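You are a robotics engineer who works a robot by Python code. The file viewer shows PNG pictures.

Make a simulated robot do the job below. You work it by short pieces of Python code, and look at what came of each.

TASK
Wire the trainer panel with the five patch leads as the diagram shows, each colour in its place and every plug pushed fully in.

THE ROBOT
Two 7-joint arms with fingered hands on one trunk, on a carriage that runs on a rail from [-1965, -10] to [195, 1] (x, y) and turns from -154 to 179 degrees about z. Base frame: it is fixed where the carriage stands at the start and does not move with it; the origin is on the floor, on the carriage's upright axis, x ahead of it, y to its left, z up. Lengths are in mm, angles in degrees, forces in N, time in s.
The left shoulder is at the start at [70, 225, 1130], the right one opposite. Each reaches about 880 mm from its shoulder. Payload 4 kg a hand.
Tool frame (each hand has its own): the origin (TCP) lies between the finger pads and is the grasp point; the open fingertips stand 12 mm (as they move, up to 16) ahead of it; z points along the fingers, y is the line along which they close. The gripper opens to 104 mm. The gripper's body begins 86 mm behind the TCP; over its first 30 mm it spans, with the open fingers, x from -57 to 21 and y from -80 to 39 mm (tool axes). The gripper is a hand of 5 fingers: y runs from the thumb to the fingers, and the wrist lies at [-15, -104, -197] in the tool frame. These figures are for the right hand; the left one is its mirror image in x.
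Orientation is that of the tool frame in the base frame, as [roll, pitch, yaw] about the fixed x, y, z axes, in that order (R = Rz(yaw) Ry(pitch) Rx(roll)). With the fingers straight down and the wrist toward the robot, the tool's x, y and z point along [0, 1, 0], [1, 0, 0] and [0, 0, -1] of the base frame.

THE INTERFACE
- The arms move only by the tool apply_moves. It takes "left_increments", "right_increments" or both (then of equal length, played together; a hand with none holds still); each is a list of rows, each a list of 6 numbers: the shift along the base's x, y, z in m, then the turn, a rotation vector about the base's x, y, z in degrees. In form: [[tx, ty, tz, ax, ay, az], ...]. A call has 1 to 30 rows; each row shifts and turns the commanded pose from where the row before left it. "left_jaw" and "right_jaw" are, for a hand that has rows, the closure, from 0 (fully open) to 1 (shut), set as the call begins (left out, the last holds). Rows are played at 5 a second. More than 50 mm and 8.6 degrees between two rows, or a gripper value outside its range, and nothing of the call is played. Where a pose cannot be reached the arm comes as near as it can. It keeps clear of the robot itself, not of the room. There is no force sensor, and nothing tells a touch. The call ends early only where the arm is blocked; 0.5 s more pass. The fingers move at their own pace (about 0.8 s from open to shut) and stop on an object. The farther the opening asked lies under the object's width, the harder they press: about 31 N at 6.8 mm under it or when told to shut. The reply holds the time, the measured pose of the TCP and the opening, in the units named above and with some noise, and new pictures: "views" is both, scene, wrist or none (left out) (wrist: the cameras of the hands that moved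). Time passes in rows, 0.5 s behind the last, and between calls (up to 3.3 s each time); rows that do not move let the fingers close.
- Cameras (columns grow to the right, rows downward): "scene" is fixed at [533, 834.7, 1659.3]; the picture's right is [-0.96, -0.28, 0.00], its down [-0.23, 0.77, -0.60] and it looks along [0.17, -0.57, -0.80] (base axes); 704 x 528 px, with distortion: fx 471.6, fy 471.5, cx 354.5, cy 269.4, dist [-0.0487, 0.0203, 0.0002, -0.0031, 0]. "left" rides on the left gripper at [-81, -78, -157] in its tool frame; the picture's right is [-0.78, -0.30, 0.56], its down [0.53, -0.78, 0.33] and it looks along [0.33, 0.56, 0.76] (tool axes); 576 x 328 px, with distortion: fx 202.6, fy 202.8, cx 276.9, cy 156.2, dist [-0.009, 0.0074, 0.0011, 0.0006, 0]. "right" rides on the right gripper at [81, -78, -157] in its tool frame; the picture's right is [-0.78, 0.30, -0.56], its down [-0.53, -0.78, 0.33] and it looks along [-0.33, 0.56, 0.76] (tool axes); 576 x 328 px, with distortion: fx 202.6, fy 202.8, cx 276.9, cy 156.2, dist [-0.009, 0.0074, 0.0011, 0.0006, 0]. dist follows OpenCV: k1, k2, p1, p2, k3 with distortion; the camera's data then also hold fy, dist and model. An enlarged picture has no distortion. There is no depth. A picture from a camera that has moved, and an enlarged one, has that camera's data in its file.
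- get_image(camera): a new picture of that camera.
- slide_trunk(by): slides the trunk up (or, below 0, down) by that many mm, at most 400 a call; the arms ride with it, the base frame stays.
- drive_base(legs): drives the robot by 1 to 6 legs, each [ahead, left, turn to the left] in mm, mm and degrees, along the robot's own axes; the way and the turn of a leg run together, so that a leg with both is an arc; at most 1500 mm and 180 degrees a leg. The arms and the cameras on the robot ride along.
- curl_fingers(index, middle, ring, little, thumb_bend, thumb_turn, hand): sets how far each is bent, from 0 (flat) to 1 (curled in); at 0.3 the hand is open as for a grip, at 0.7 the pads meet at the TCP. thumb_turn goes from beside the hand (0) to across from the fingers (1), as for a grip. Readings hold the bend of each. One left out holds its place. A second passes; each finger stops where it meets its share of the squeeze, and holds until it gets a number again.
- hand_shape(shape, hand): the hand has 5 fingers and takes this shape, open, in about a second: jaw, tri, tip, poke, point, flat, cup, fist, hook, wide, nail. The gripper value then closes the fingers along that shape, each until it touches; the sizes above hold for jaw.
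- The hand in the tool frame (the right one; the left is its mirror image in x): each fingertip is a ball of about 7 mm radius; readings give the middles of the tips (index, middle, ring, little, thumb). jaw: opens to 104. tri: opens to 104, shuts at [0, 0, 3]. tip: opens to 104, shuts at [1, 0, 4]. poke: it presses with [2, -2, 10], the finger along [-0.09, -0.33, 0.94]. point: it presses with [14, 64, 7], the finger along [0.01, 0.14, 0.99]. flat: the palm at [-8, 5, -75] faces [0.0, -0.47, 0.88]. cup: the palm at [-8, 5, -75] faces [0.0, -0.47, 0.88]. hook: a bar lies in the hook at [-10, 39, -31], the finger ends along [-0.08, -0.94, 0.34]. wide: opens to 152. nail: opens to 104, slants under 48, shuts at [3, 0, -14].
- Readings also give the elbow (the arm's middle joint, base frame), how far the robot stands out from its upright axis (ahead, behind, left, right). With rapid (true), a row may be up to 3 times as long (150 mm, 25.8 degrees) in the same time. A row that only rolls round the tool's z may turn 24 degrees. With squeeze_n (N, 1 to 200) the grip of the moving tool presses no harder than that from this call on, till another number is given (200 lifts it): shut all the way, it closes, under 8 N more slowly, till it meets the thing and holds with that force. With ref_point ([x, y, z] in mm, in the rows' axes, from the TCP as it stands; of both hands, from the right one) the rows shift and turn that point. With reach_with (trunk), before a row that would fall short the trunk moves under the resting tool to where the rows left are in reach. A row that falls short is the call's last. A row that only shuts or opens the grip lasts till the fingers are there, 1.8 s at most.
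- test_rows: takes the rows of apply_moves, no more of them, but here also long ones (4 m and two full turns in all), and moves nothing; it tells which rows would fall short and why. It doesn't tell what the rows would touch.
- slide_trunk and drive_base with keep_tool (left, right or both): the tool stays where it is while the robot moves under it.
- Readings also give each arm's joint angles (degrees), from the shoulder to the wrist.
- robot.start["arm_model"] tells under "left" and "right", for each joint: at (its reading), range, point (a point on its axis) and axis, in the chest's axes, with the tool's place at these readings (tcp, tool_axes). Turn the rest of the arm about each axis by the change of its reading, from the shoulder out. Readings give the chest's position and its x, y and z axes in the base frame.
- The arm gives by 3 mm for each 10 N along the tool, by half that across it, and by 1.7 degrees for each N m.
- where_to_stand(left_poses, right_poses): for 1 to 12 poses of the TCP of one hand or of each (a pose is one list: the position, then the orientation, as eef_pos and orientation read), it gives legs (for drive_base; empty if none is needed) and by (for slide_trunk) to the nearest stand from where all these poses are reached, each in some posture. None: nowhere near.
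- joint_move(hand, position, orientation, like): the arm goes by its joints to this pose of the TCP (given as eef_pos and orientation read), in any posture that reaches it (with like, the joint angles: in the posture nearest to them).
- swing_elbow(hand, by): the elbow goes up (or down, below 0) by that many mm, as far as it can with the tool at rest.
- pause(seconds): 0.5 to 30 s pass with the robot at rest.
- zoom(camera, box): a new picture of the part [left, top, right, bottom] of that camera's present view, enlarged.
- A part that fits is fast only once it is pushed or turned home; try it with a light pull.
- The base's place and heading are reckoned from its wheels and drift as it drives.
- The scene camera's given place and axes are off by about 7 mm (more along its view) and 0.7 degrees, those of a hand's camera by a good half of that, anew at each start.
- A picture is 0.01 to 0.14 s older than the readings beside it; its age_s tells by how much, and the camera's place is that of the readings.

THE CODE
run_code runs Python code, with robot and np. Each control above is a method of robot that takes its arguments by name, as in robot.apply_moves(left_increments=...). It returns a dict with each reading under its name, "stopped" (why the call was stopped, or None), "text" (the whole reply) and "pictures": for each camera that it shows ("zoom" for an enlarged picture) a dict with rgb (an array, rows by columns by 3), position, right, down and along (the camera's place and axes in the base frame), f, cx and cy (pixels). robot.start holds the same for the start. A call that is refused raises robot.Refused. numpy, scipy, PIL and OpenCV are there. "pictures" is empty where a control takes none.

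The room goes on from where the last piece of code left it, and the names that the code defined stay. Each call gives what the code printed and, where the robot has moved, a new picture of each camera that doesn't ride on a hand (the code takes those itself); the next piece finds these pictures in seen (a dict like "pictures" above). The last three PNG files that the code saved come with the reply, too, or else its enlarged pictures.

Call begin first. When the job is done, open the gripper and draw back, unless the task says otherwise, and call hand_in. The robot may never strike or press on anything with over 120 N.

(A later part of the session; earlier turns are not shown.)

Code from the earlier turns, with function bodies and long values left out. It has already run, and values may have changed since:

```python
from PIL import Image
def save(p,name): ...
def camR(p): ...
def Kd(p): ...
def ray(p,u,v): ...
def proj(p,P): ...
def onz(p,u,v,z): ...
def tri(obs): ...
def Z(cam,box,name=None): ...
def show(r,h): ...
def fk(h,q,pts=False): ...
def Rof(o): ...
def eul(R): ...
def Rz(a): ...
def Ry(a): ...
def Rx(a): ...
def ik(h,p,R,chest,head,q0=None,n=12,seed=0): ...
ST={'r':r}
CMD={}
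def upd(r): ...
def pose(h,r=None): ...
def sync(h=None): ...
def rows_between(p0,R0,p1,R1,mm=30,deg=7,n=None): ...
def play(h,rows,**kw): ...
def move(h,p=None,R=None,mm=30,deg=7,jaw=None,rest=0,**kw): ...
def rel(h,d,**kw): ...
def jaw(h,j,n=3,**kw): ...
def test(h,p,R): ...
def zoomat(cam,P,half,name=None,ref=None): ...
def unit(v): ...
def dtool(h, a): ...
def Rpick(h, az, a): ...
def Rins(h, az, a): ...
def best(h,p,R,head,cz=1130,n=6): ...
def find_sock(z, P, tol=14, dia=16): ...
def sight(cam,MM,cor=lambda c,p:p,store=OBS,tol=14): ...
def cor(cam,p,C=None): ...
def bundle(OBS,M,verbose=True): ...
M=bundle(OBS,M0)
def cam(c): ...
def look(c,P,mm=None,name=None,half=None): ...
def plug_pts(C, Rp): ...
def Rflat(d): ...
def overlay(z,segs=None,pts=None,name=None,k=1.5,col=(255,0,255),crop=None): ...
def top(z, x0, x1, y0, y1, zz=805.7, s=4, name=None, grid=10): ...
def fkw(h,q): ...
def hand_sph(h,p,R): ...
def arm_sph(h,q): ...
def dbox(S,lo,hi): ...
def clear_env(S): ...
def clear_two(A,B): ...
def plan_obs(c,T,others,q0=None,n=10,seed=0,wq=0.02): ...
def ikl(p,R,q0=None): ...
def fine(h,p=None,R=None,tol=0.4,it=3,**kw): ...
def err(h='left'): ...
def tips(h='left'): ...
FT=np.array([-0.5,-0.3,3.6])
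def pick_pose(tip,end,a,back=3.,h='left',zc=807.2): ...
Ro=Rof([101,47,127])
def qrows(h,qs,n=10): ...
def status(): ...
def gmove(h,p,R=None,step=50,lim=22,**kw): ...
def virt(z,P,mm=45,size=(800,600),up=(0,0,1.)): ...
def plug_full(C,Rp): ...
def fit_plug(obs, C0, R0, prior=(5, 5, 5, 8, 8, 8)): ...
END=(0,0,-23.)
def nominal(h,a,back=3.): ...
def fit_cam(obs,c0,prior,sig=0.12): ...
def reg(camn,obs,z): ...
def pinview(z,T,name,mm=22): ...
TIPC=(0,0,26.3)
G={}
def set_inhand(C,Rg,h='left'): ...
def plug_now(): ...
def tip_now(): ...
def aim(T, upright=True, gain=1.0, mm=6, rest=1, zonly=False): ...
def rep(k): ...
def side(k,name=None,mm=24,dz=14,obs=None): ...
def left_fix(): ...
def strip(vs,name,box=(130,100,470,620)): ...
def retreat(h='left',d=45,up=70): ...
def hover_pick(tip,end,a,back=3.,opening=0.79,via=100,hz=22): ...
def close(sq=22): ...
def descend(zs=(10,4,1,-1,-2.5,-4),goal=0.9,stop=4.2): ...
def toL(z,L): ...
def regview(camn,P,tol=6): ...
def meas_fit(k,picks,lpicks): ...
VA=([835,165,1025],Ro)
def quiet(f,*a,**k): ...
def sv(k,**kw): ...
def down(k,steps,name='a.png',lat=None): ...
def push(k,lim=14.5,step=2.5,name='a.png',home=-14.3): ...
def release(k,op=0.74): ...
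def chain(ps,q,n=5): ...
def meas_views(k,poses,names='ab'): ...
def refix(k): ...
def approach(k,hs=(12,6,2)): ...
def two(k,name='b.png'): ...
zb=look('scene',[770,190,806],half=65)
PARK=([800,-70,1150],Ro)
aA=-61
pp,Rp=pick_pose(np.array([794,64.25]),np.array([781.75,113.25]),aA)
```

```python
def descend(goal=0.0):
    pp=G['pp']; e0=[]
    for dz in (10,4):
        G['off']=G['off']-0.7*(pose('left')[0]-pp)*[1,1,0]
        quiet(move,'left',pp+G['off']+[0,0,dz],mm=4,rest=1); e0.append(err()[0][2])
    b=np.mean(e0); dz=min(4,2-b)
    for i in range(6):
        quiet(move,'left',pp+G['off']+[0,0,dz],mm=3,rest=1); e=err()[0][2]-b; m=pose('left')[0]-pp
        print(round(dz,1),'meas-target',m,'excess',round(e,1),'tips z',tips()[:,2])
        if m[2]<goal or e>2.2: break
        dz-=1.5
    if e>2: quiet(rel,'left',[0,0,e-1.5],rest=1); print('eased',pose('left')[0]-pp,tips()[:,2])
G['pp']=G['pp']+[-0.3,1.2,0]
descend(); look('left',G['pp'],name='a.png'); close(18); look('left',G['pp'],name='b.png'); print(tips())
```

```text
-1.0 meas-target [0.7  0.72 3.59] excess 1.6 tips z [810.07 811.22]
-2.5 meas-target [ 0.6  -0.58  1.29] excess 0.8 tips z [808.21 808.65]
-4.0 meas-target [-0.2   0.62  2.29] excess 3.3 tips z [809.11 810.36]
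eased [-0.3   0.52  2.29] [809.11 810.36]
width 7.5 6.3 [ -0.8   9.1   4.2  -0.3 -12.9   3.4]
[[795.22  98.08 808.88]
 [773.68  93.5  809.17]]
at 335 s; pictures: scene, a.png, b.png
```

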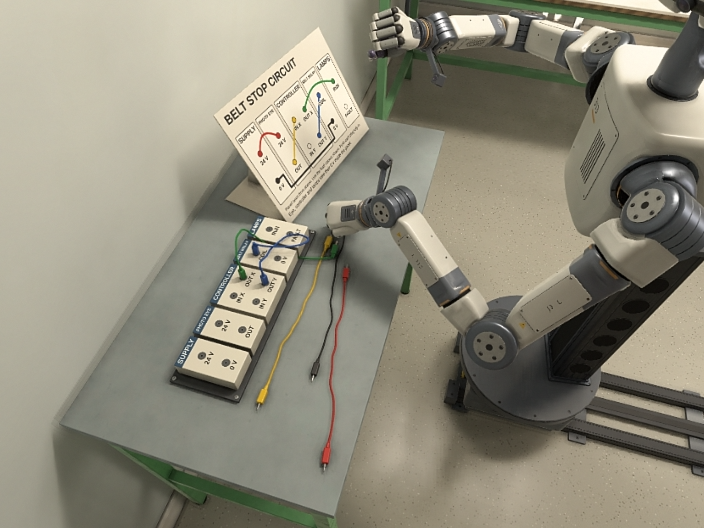

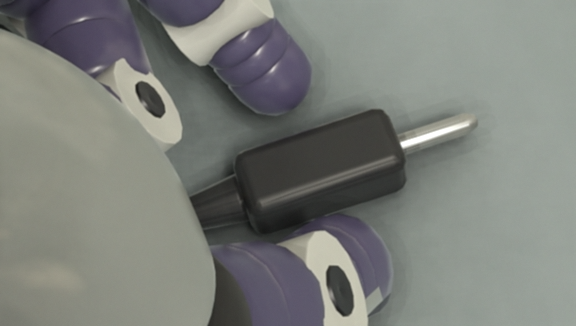

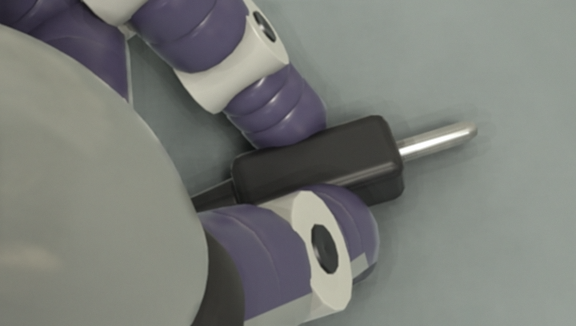

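```python
quiet(rel,'left',[0,2,20],mm=5); quiet(rel,'left',[0,25,100],mm=12)
RiA=Rins('left',5,aA)
quiet(gmove,'left',[810,220,1000],RiA,mm=12,deg=5,step=70); show(ST['r'],'left'); print(status())
z=look('left',pose('left')[0],name='a.png'); save(cam('left'),'b.png'); save(cam('right'),'c.png')
```

```text
None t 347.9 left pos [812.8, 217.5, 1004.3] ori [180.0, -60.9, 4.7] w 6.2 tip bend [0.67, 1.0, 1.0, 1.0, 0.66, 1.0]
   tips [[-0.8, 9.1, 4.2], [9.8, -3.2, -58.2], [24.9, -4.2, -65.7], [36.7, -6.1, -70.6], [-1.7, -13.0, 3.2]] q [63.8, 49.8, -58.7, 108.0, 65.3, -38.6, -59.0]
{'L': np.float64(184.0), 'R': np.float64(212.0), 'LR': np.float64(231.0)}
at 348 s; pictures: scene, a.png, b.png, c.png
```

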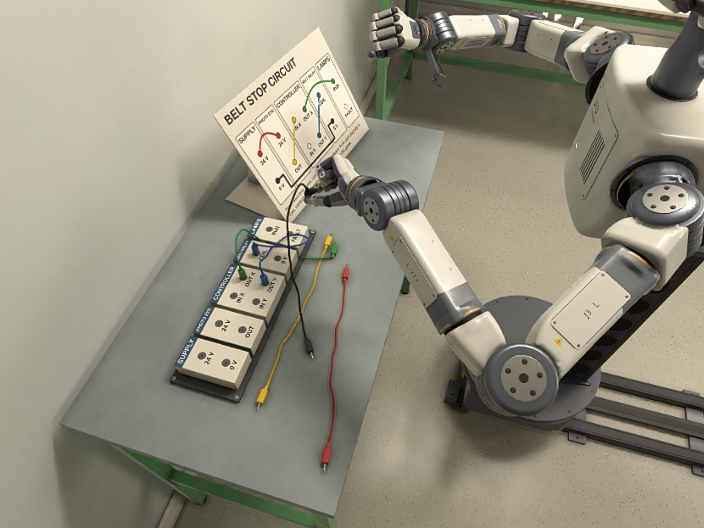

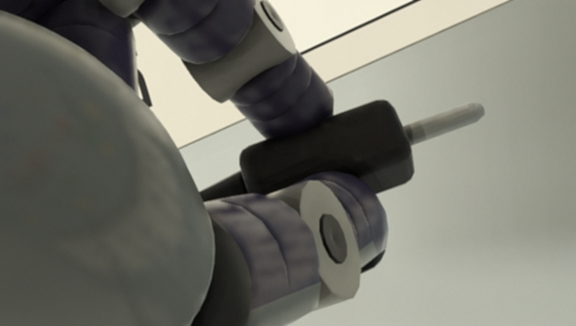

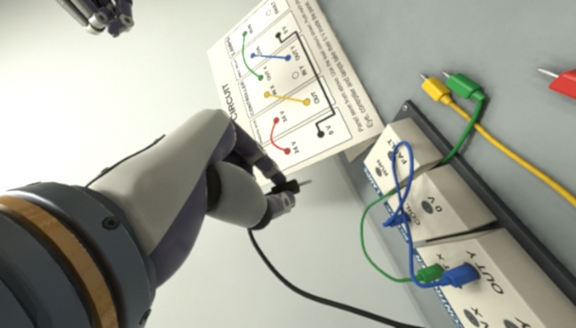

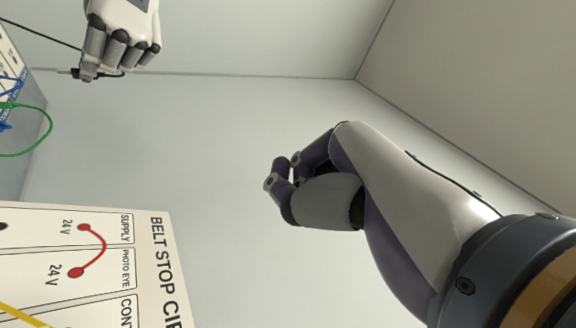

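```python
k='R0V'; set_inhand(*nominal('left',aA)); t=tip_now()
quiet(gmove,'left',CMD['left'][0]+(M[k]+[-3,0,80]-t),mm=12); quiet(aim,M[k]+[0,0,24],upright=False,mm=6); rep(k)
quiet(gmove,'right',[790,80,1130],Ro,mm=30); meas_views(k,[VA]); print(status())
look('scene',[880,275,870],half=70,name='b.png')
```

```text
tip [-0.12  1.92 23.21] tilt [-0.19 -0.11] cmd err [ 2.82 -1.21  2.54] w 6.2
right 6 reg [ 0.12  0.54  0.47  0.03 -0.03 -0.05] 0.04
left 2 reg [-0.42  1.05  0.06 -0.07  0.03  0.02] 0.02
{'L': np.float64(79.0), 'R': np.float64(54.0), 'LR': np.float64(62.0)}
at 360 s; pictures: scene, a.png, c.png, b.png
```

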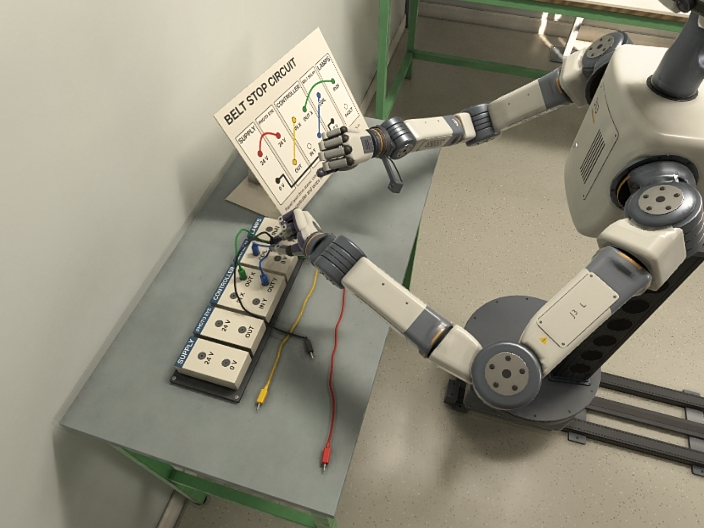

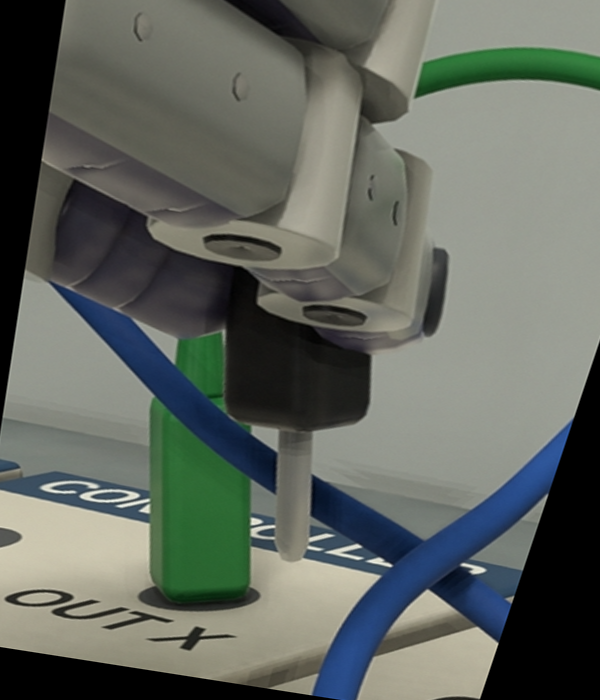

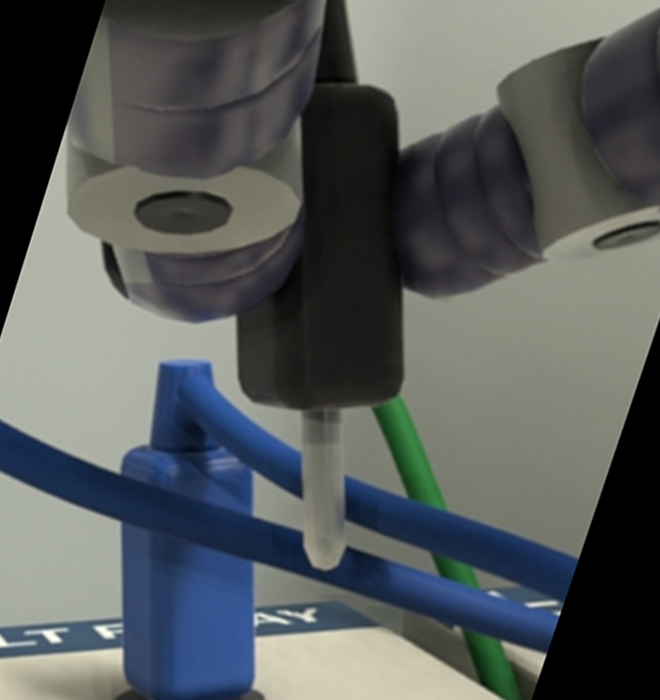

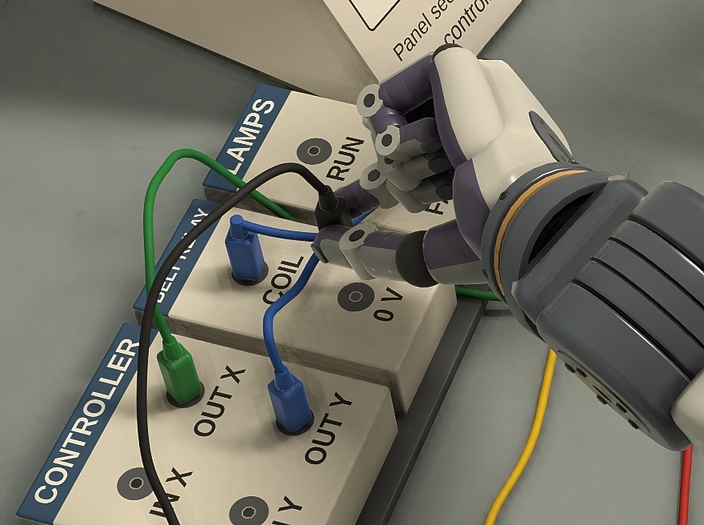

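```python
meas_fit(k,[[(292,545,TIPC),(295,436,(0,0,15.2))]],[(324,551,TIPC),(321.5,420,(0,0,15.2))])
approach(k)
```

```text
res [0.03 0.11 0.14 0.01]
tip [-0.56  2.57 24.55] tilt [-2.41 -0.2 ] cmd err [ 2.82 -1.31  2.64] w 6.0
2 tip [-1.25  0.38 12.11] tilt [-0.01  0.02] cmd err [ 2.2  -1.13  3.93] w 6.1
0 tip [0.22 0.8  3.94] tilt [-0.11 -0.08] cmd err [ 3.15 -2.05  3.84] w 6.1
1 tip [-0.13 -0.32  4.73] tilt [-0.04 -0.05] cmd err [ 3.27 -0.65  3.68] w 6.2
at 363 s; pictures: scene, a.png, b.png
```

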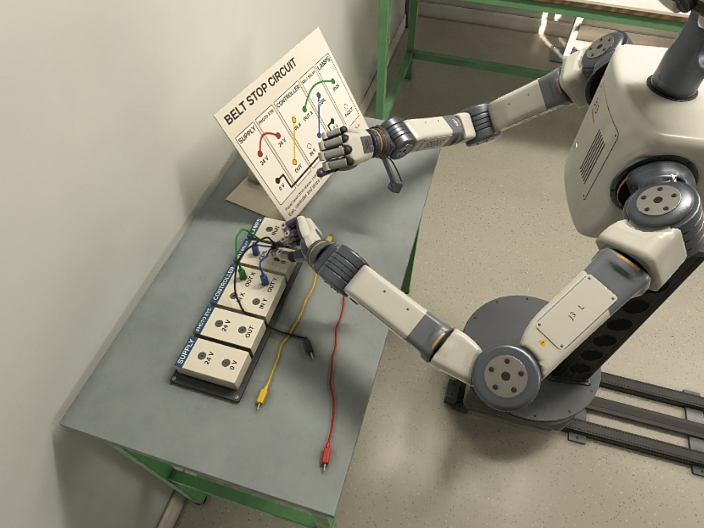

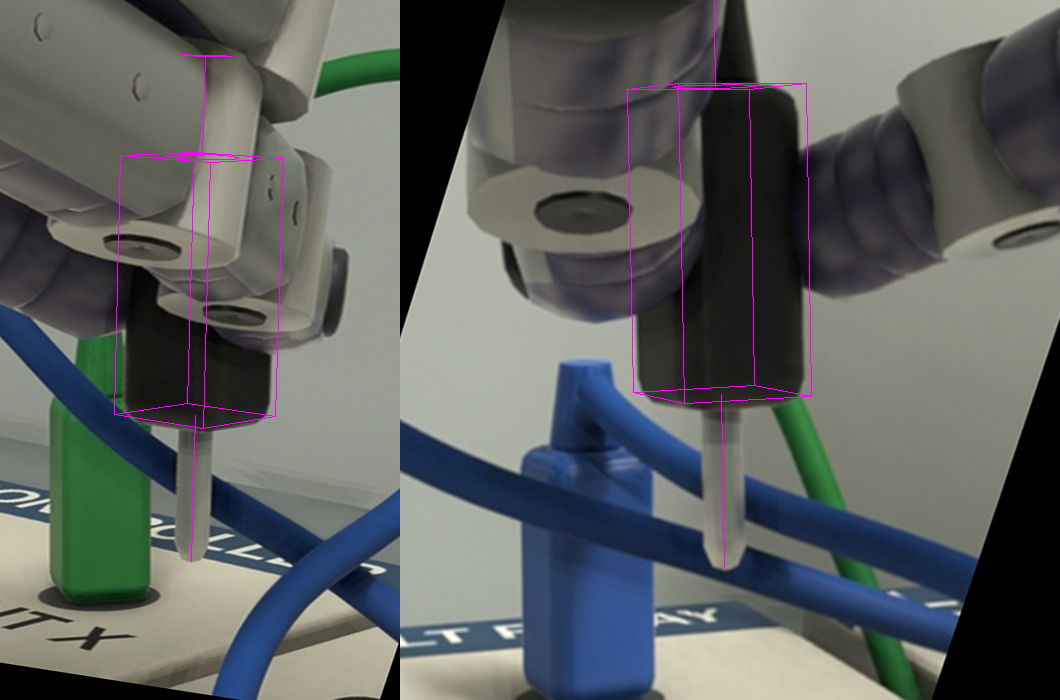

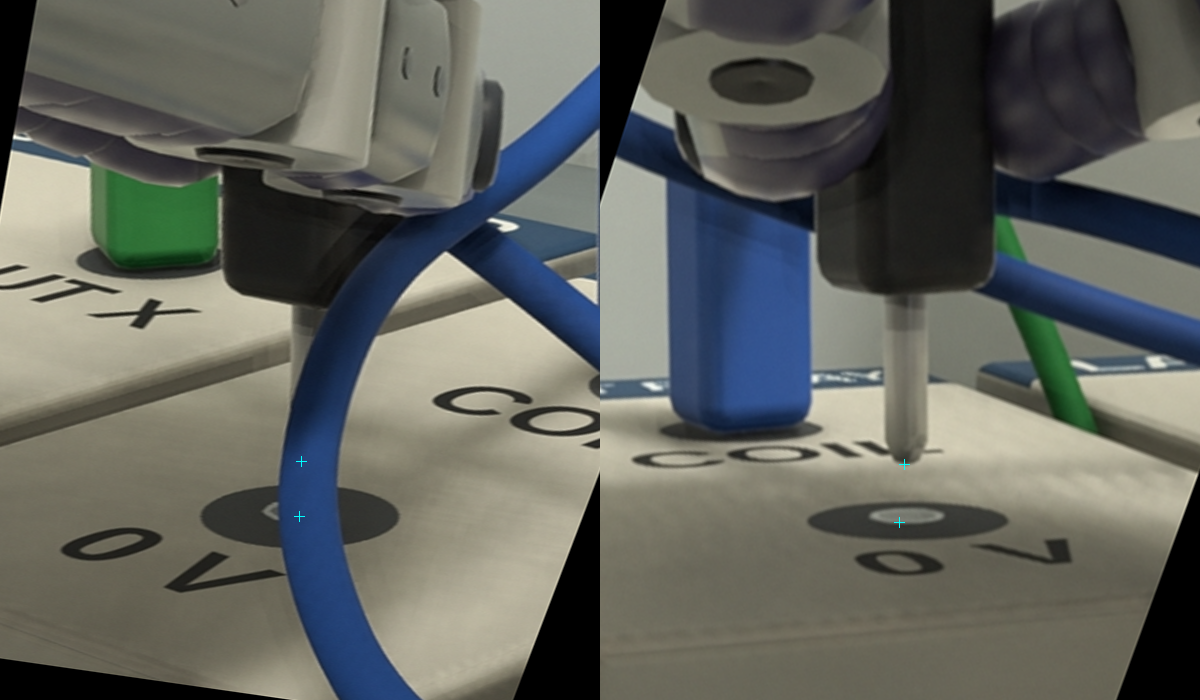

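```python
quiet(gmove,'right',[880,160,1025],Ro,mm=15); upd(robot.pause(seconds=0.5)); print(status())
_,G['oR']=regview('right',M[k],7); quiet(refix,k); rep(k); two(k)
```

```text
{'L': np.float64(51.0), 'R': np.float64(70.0), 'LR': np.float64(81.0)}
right 3 reg [ 0.21  0.12  0.14 -0.06  0.1  -0.  ] 0.02
tip [-0.14 -0.34  4.84] tilt [-0.04 -0.04] cmd err [ 3.27 -0.65  3.78] w 6.8
at 364 s; pictures: scene, b.png
```

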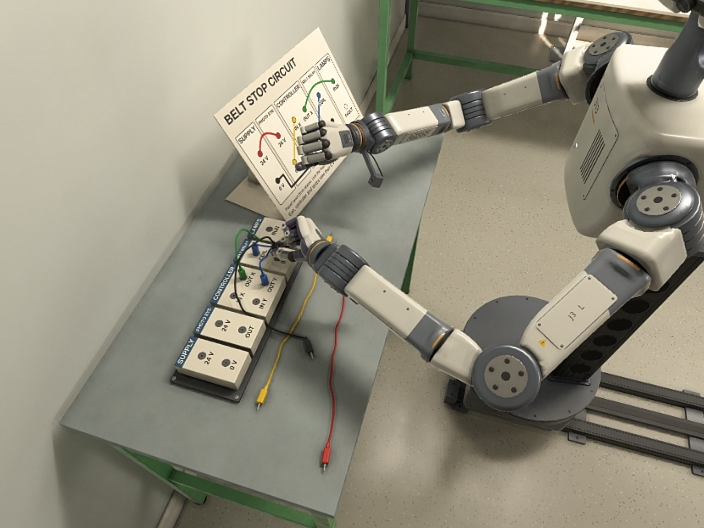

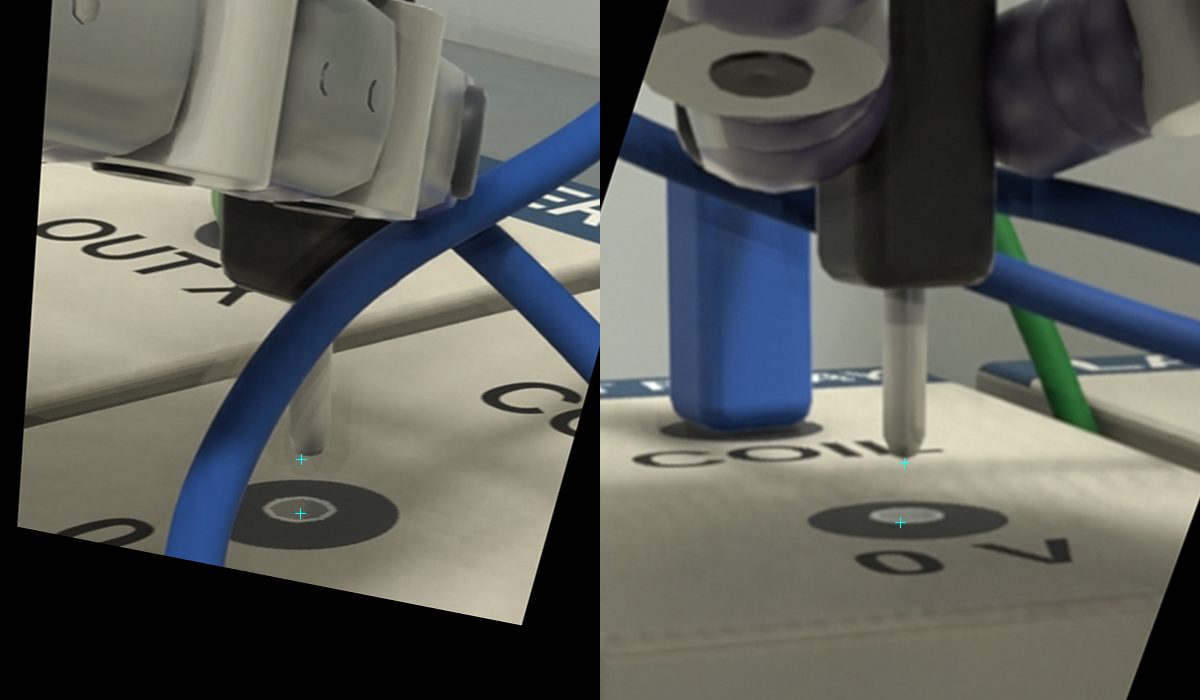

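```python
def step(k,d,name):
    quiet(rel,'left',d,mm=1.5,rest=1); quiet(refix,k); rep(k); two(k,name); print(np.array(ST['r']['left_fingertips'])[[0,4]].ravel())
step(k,[-0.4,0.1,-3.5],'a.png'); step(k,[0,0,-3],'b.png'); step(k,[0,0,-3],'c.png')
```

```text
tip [-1.22 -0.99 -0.06] tilt [-0.13 -0.03] cmd err [ 3.27 -2.55  4.38] w 6.8
[ -1.6   8.3   3.7  -0.9 -13.8   3.2]
tip [ 0.49 -1.05 -2.37] tilt [-0.02 -0.02] cmd err [ 3.17 -1.65  3.48] w 6.8
[ -1.6   8.3   3.7  -0.9 -13.8   3.2]
tip [-1.46 -1.76 -6.68] tilt [-0.11 -0.06] cmd err [ 2.27 -3.85  4.28] w 6.6
[ -1.9   8.    4.1   0.4 -12.7   2.7]
at 368 s; pictures: scene, a.png, b.png, c.png
```

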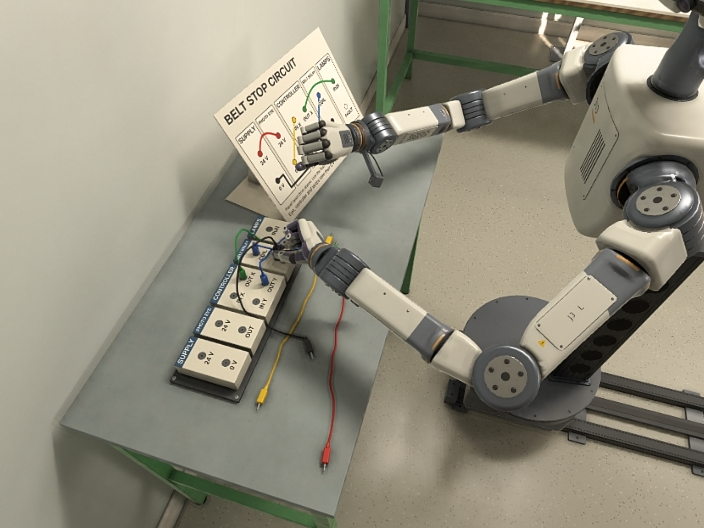

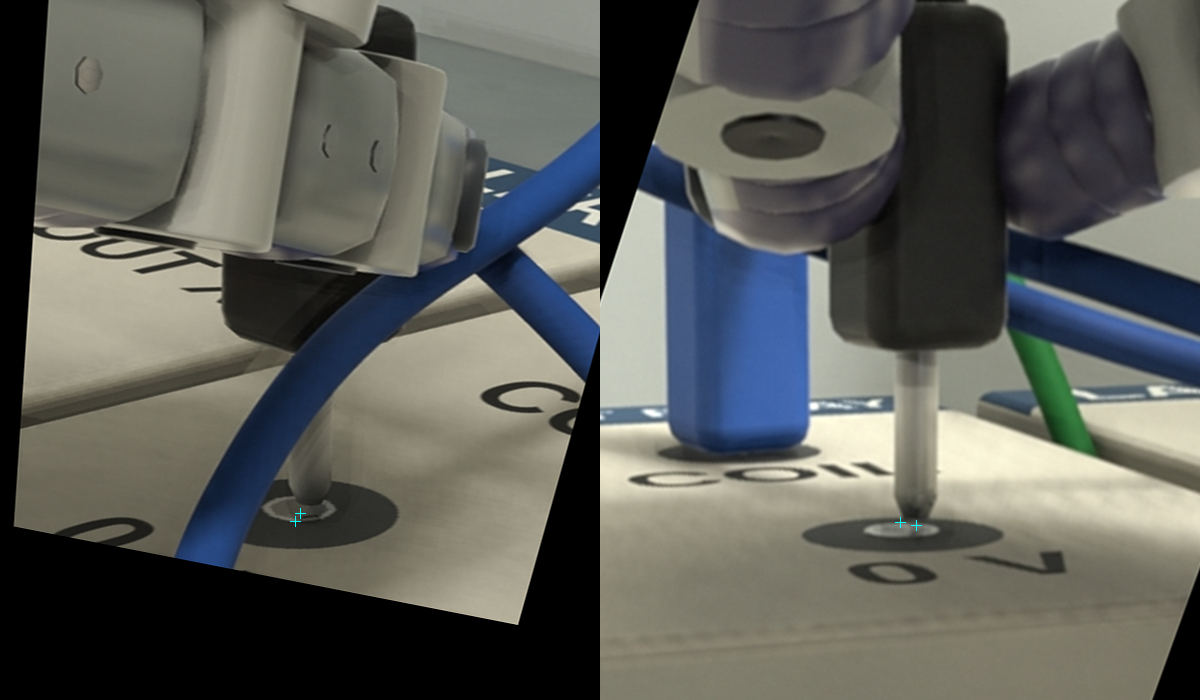

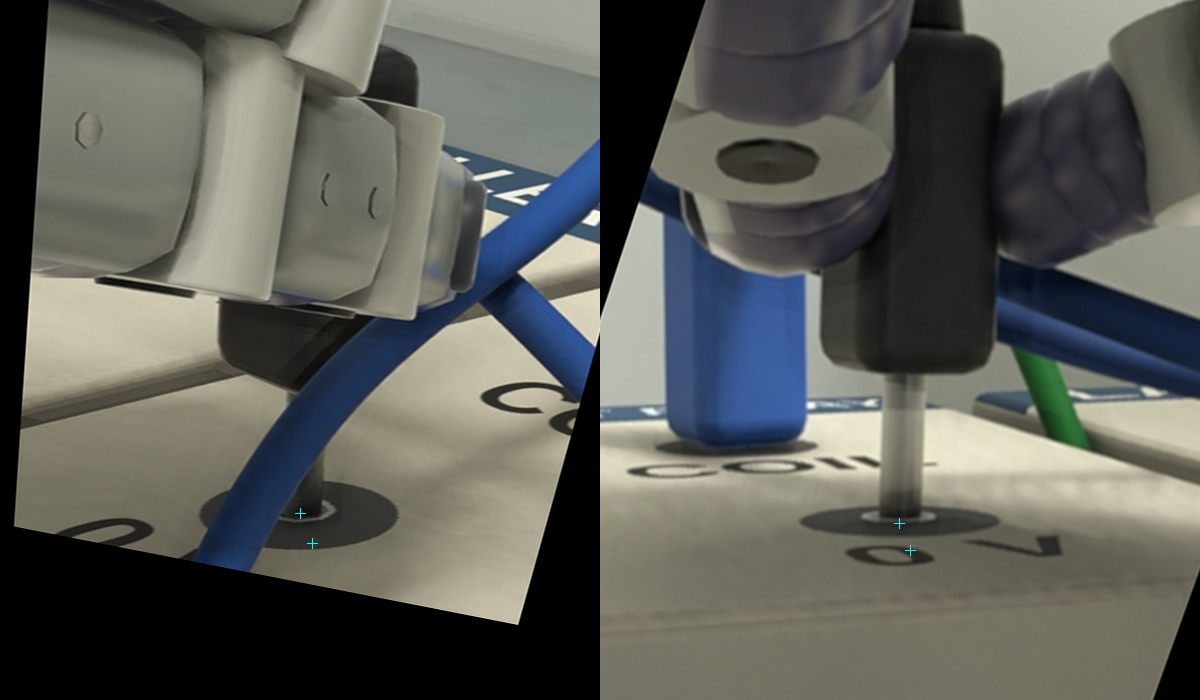

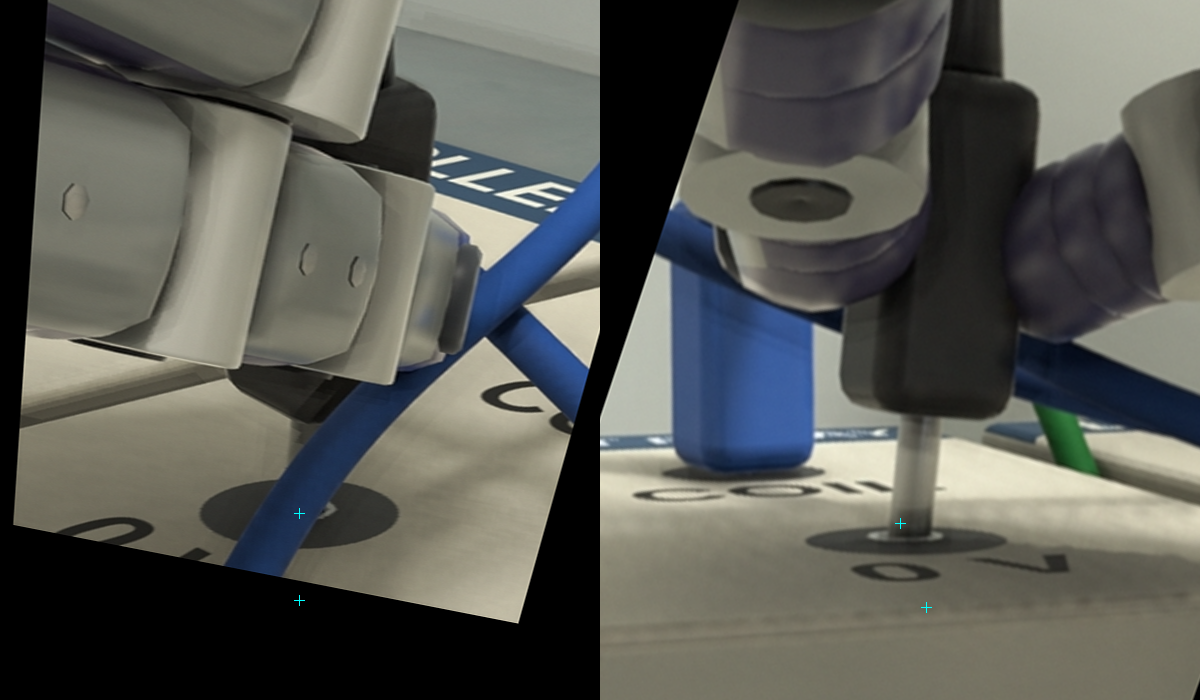

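```python
quiet(rel,'left',[0,0,1],rest=0)
r=jaw('left',0.845,n=3,squeeze_n=6); print(r['left_width'],tips()-M[k]); quiet(refix,k); two(k,'a.png')
quiet(rel,'left',[4.0,1.3,0.5],mm=2,rest=1); print(tips()-M[k]); quiet(refix,k); two(k,'b.png')
```

```text
17.2 [[ -2.17 -19.38  24.96]
 [ -5.15  11.98  27.8 ]]
[[  2.63 -17.98  25.33]
 [ -0.34  13.38  28.22]]
at 372 s; pictures: scene, a.png, b.png
```

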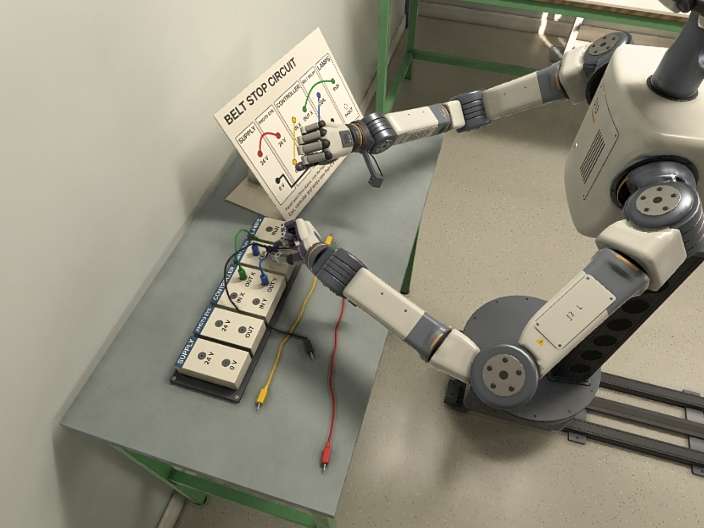

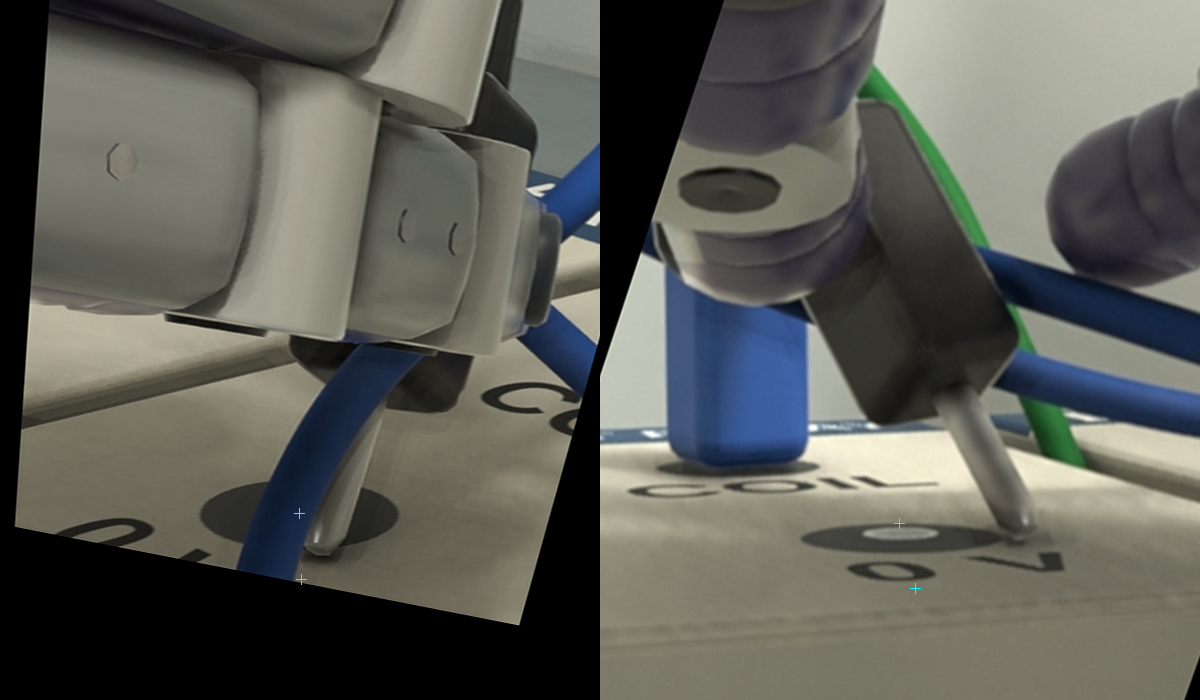

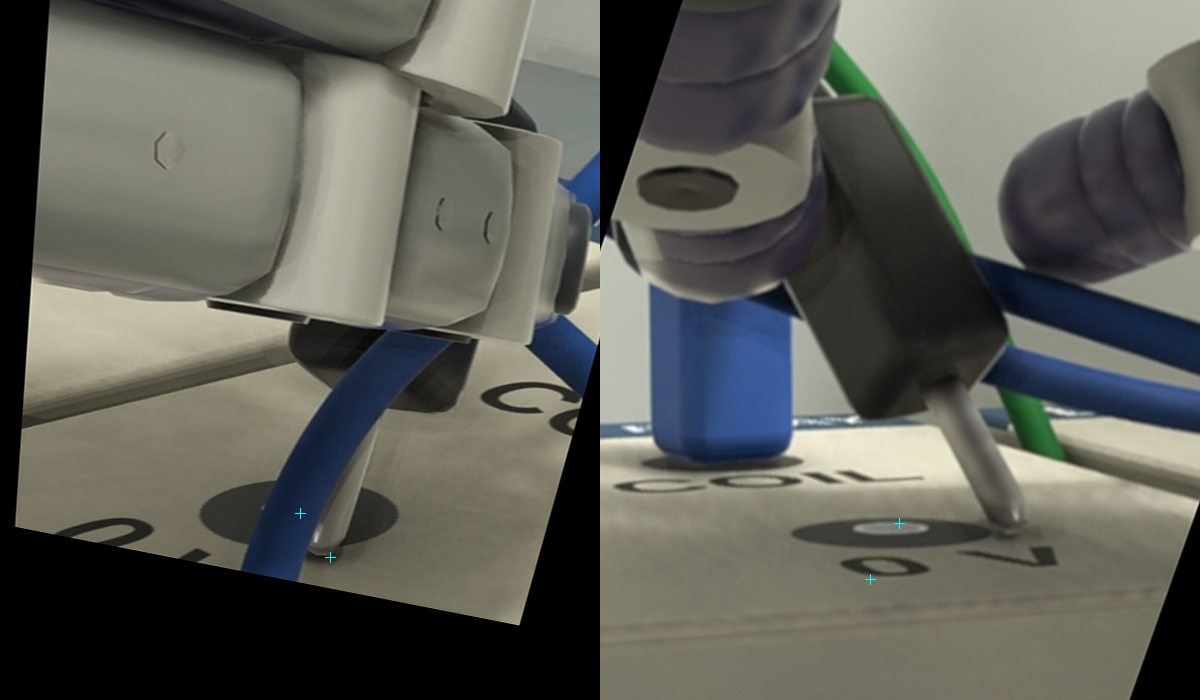

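```python
zs_=look('scene',M[k]+[8,5,22]); vs_=virt(zs_,M[k]+[8,5,22],40,size=(700,700)); save(vs_,'a.png')
L=G['L']; vl=virt(L,M[k]+[0,0,14],24,size=(600,700)); vr=sv(k)
print(tri([(vr,322,538),(vl,405,514)]))
C0=M[k]+[8,5,24]; d0=unit([-0.4,-0.4,-0.8]); 
Cb,Rb=fit_plug([(vr,322,538,TIPC),(vl,405,514,TIPC),(vl,347,385,(0,0,13.5)),(vr,360,440,(0,0,17))],C0,Rflat(d0),prior=(20,20,20,40,40,40)); print(Cb-M[k],Rb[:,2])
overlay(vs_,plug_full(Cb,Rb),name='b.png',k=1); overlay(vl,plug_full(Cb,Rb),name='c.png',k=1); print(tips()-M[k])
```

```text
(array([880.13, 264.3 , 843.28]), [0.1, 0.1])
res [0.35 0.15 0.11 0.42]
[12.03 -2.95 21.16] [-0.61 -0.18 -0.77]
[[  2.63 -17.98  25.33]
 [ -0.34  13.38  28.22]]
at 372 s; pictures: a.png, b.png, c.png
```

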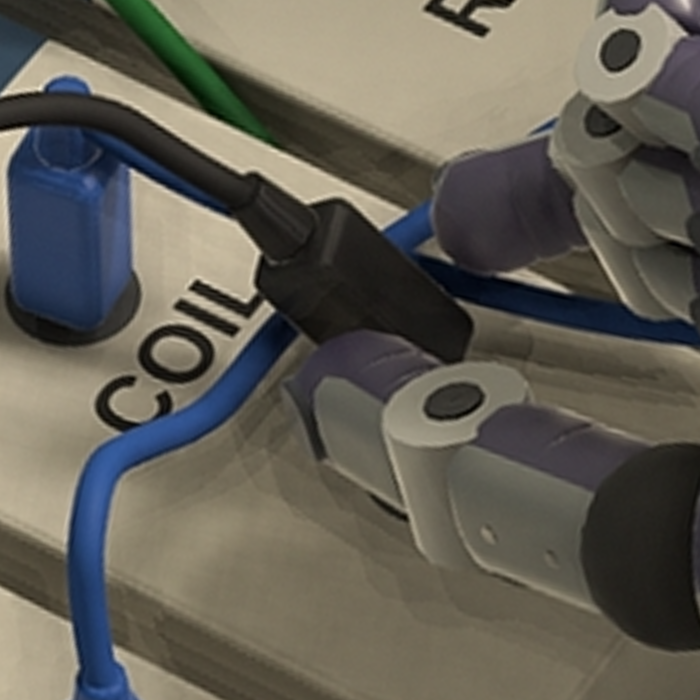

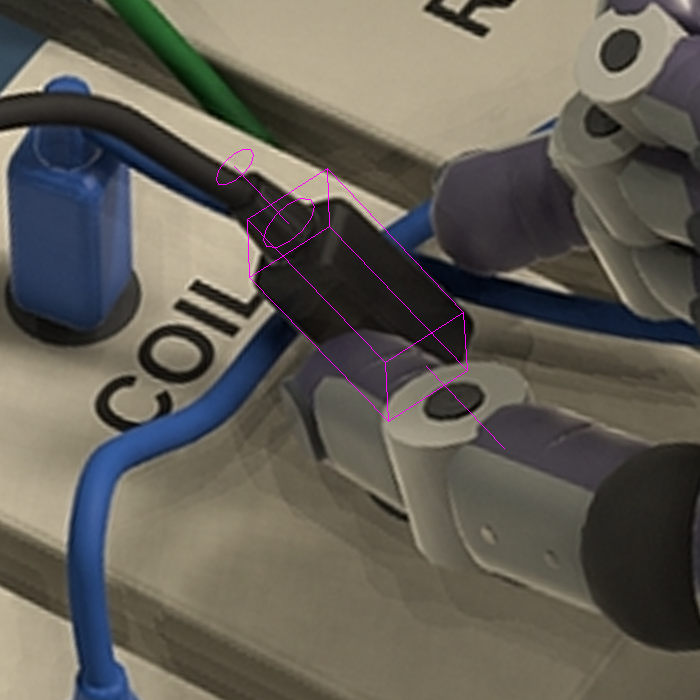

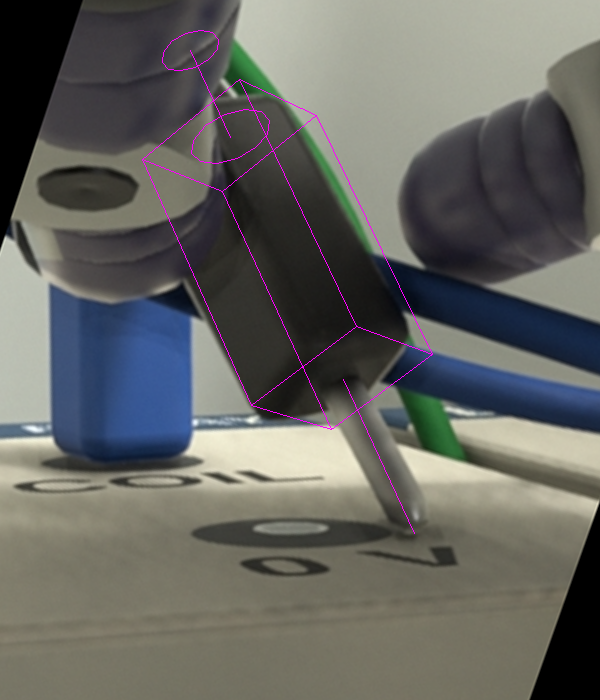

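```python
quiet(rel,'left',[-22,0,12],mm=5,rest=1); jaw('left',0.77,n=2)
_,G['oR']=regview('right',M[k],7)
T=M[k]+[12,0,22]
vs_=virt(look('scene',T),T,32,size=(700,700)); save(vs_,'a.png')
zr=reg('right',G['oR'],zoomat('right',T,60,ref=cam('right'))); vr=virt(zr,T,45,size=(700,700)); save(vr,'b.png')
ol=[]; sight('left',M,cor,ol,tol=7); L=reg('left',ol,zoomat('left',T,48,ref=cam('left'))); vl=virt(L,T,32,size=(700,700)); save(vl,'c.png')
```

```text
right 3 reg [ 0.18  0.13  0.05 -0.06  0.11 -0.01] 0.03
right 3 reg [ 0.18  0.13  0.05 -0.06  0.11 -0.01] 0.03
left 0 reg [0. 0. 0. 0. 0. 0.] 0.0
at 374 s; pictures: scene, a.png, b.png, c.png
```

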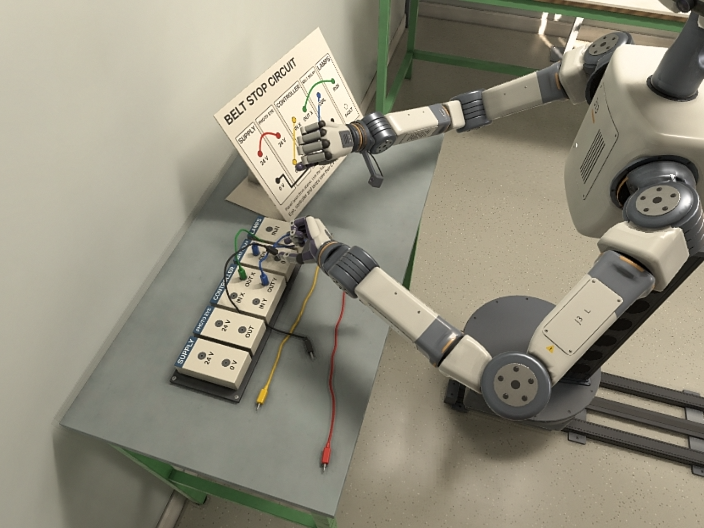

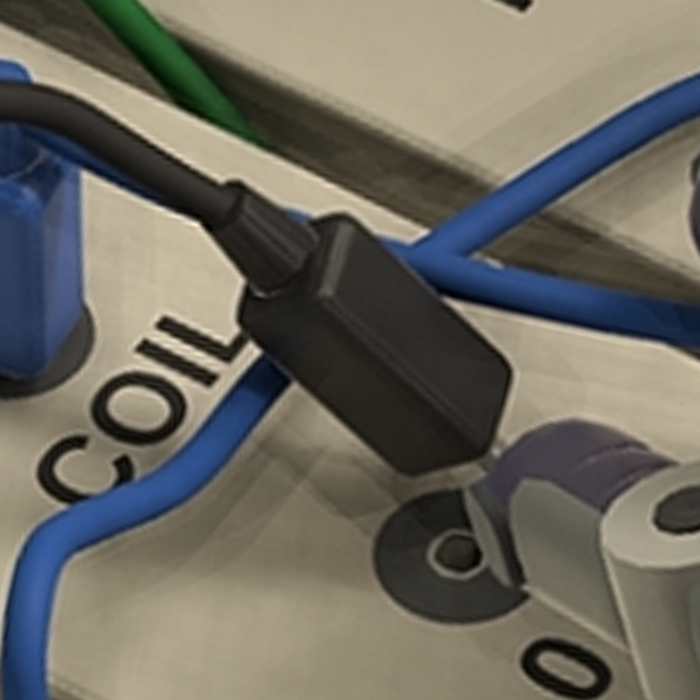

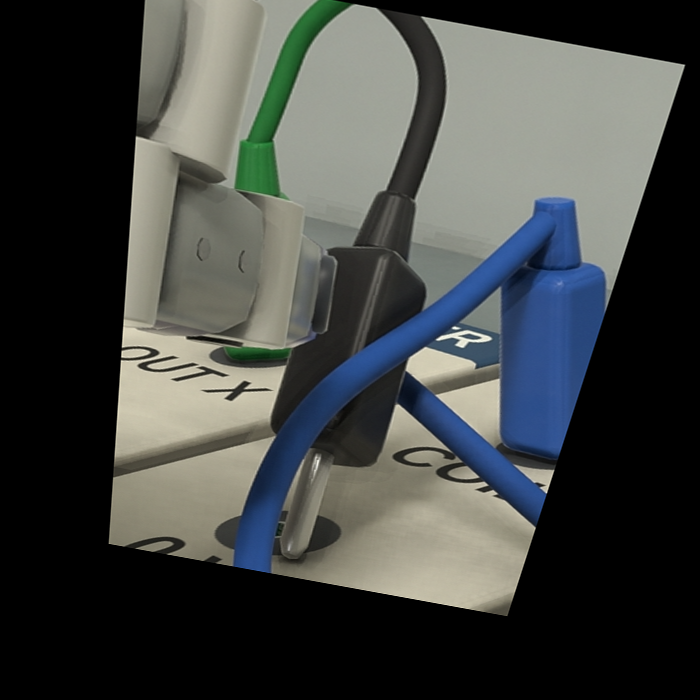

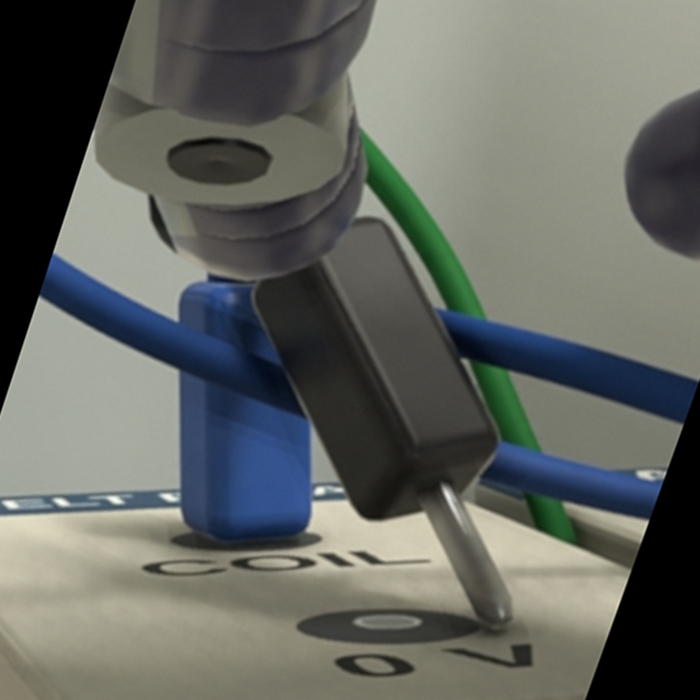

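```python
c_=5.2
Cb,Rb=fit_plug([(vs_,226,205,END),(vs_,322,290,(-c_,c_,-12.4)),(vs_,478,452,(-c_,c_,12.4)),(vs_,338,216,(c_,c_,-12.4)),(vs_,510,375,(c_,c_,12.4)),(vr,294,545,TIPC),(vr,396,195,END),(vr,385,256,(c_,c_,-12.4)),(vl,493,611,TIPC),(vl,415,447,(-c_,c_,12.4))],Cb,Rflat(Rb[:,2]),prior=(20,20,20,40,40,40)); print(Cb-M[k]); print(Rb.T)
ims=[overlay(v,plug_full(Cb,Rb),k=0.75) for v in (vs_,vr,vl)]; Image.fromarray(np.hstack([np.array(i) for i in ims])).save('a.png')
def Rgrasp(Rp,a,h='left'):
    # plug axes: column 0 = closing direction (tool y), column 2 = pin
    d=dtool(h,a); y=np.array([0,1.,0]); T=np.array([y,np.cross(d,y),d]).T; return Rp@T.T
for a in (-50,-60,-70):
    R=Rgrasp(Rb,a); p=Cb-Rb[:,2]*3-R@FT; q=ikl(p,R); print(a,p,R.T.round(2).tolist(),q, None if q is None else clear_two(arm_sph('left',q),arm_sph('right',np.array(ST['r']['right_joint angles']))).min())
# blue strand that passes on the index side
print(tri([(vs_,440,272),(vr,430,318)]),tri([(vs_,690,325),(vr,300,425)]),M[k])
```

```text
res [0.64 0.92 0.85 0.84 0.62 0.73 0.4  1.05 0.55 0.64]
[10.51 -1.37 21.74]
[[ 0.36 -0.93  0.04]
 [-0.75 -0.27  0.6 ]
 [-0.55 -0.25 -0.8 ]]
-50 [895.79 270.99 870.05] [[0.9, 0.36, 0.22], [0.36, -0.93, 0.04], [0.22, 0.04, -0.97]] [ 70.  24. -55.  48.  88. -67. -68.] 85.26004629296597
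-60 [895.21 270.76 869.94] [[0.85, 0.35, 0.39], [0.36, -0.93, 0.04], [0.38, 0.11, -0.92]] [ 65.  29. -54.  62.  81. -59. -65.] 78.37408329738474
-70 [894.66 270.53 869.72] [[0.77, 0.33, 0.54], [0.36, -0.93, 0.04], [0.52, 0.16, -0.84]] [ 61.  33. -53.  72.  73. -51. -62.] 74.80044311593025
(array([895.16, 259.91, 868.86]), [3.4, 3.4]) (array([871.55, 252.14, 863.9 ]), [0.1, 0.1]) [883.87 271.86 842.28]
at 374 s; pictures: a.png
```

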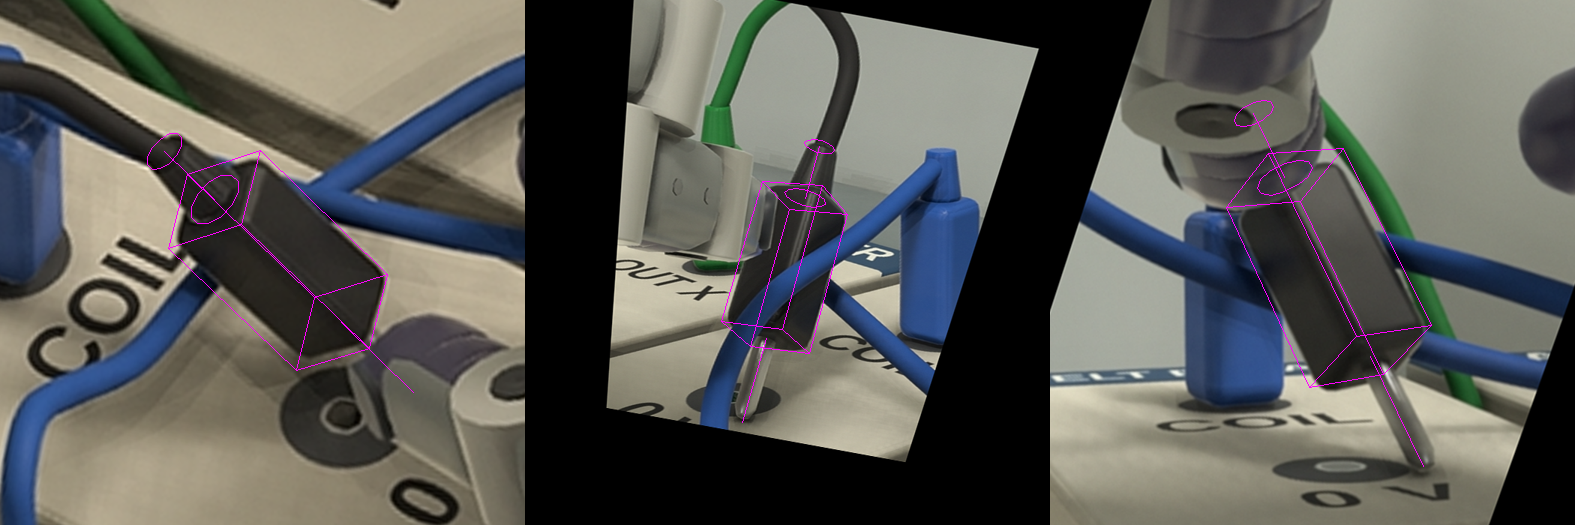

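```python
aG=-62; Rg_=Rgrasp(Rb,aG); ctr=Cb-Rb[:,2]*4; yv=Rb[:,0]; fw=unit([0.93,0.36,0])
def tipgo(P,R=None,mm=6,it=1):
    # bring the middle between the two fingertips to P (by the readings)
    R=CMD['left'][1] if R is None else R
    for i in range(it):
        quiet(move,'left',np.array(P)-R@FT-err()[0],R,mm=mm,deg=4,rest=1)
    print('mid',tips().mean(0)-np.array(P),'w',ST['r']['left_width'])
tipgo(ctr-fw*30+[0,0,30]); tipgo(ctr-fw*26-yv*8+[0,0,28],Rg_); jaw('left',0.97,n=3); print(status())
tipgo(ctr-fw*25-yv*8+[0,0,10]); tipgo(ctr-fw*25-yv*8+[0,0,0],mm=3)
def three(T,name,mm=40):
    a=virt(look('scene',T),T,mm,size=(520,520)); b=virt(reg('right',G['oR'],zoomat('right',T,60,ref=cam('right'))),T,mm,size=(520,520)); c=virt(look('left',T,mm=60),T,mm,size=(520,520))
    Image.fromarray(np.hstack([x['rgb'] for x in (a,b,c)])).save(name); return a,b,c
quiet(three,ctr-fw*8,'a.png')
```

```text
mid [-1.36  1.33  1.32] w 23.5
mid [ 2.24 -0.06 -0.04] w 23.5
{'L': np.float64(177.0), 'R': np.float64(70.0), 'LR': np.float64(55.0)}
mid [0.3  0.26 0.  ] w 4.8
mid [-1.11 -0.64 -0.6 ] w 4.8
at 382 s; pictures: scene, a.png
```

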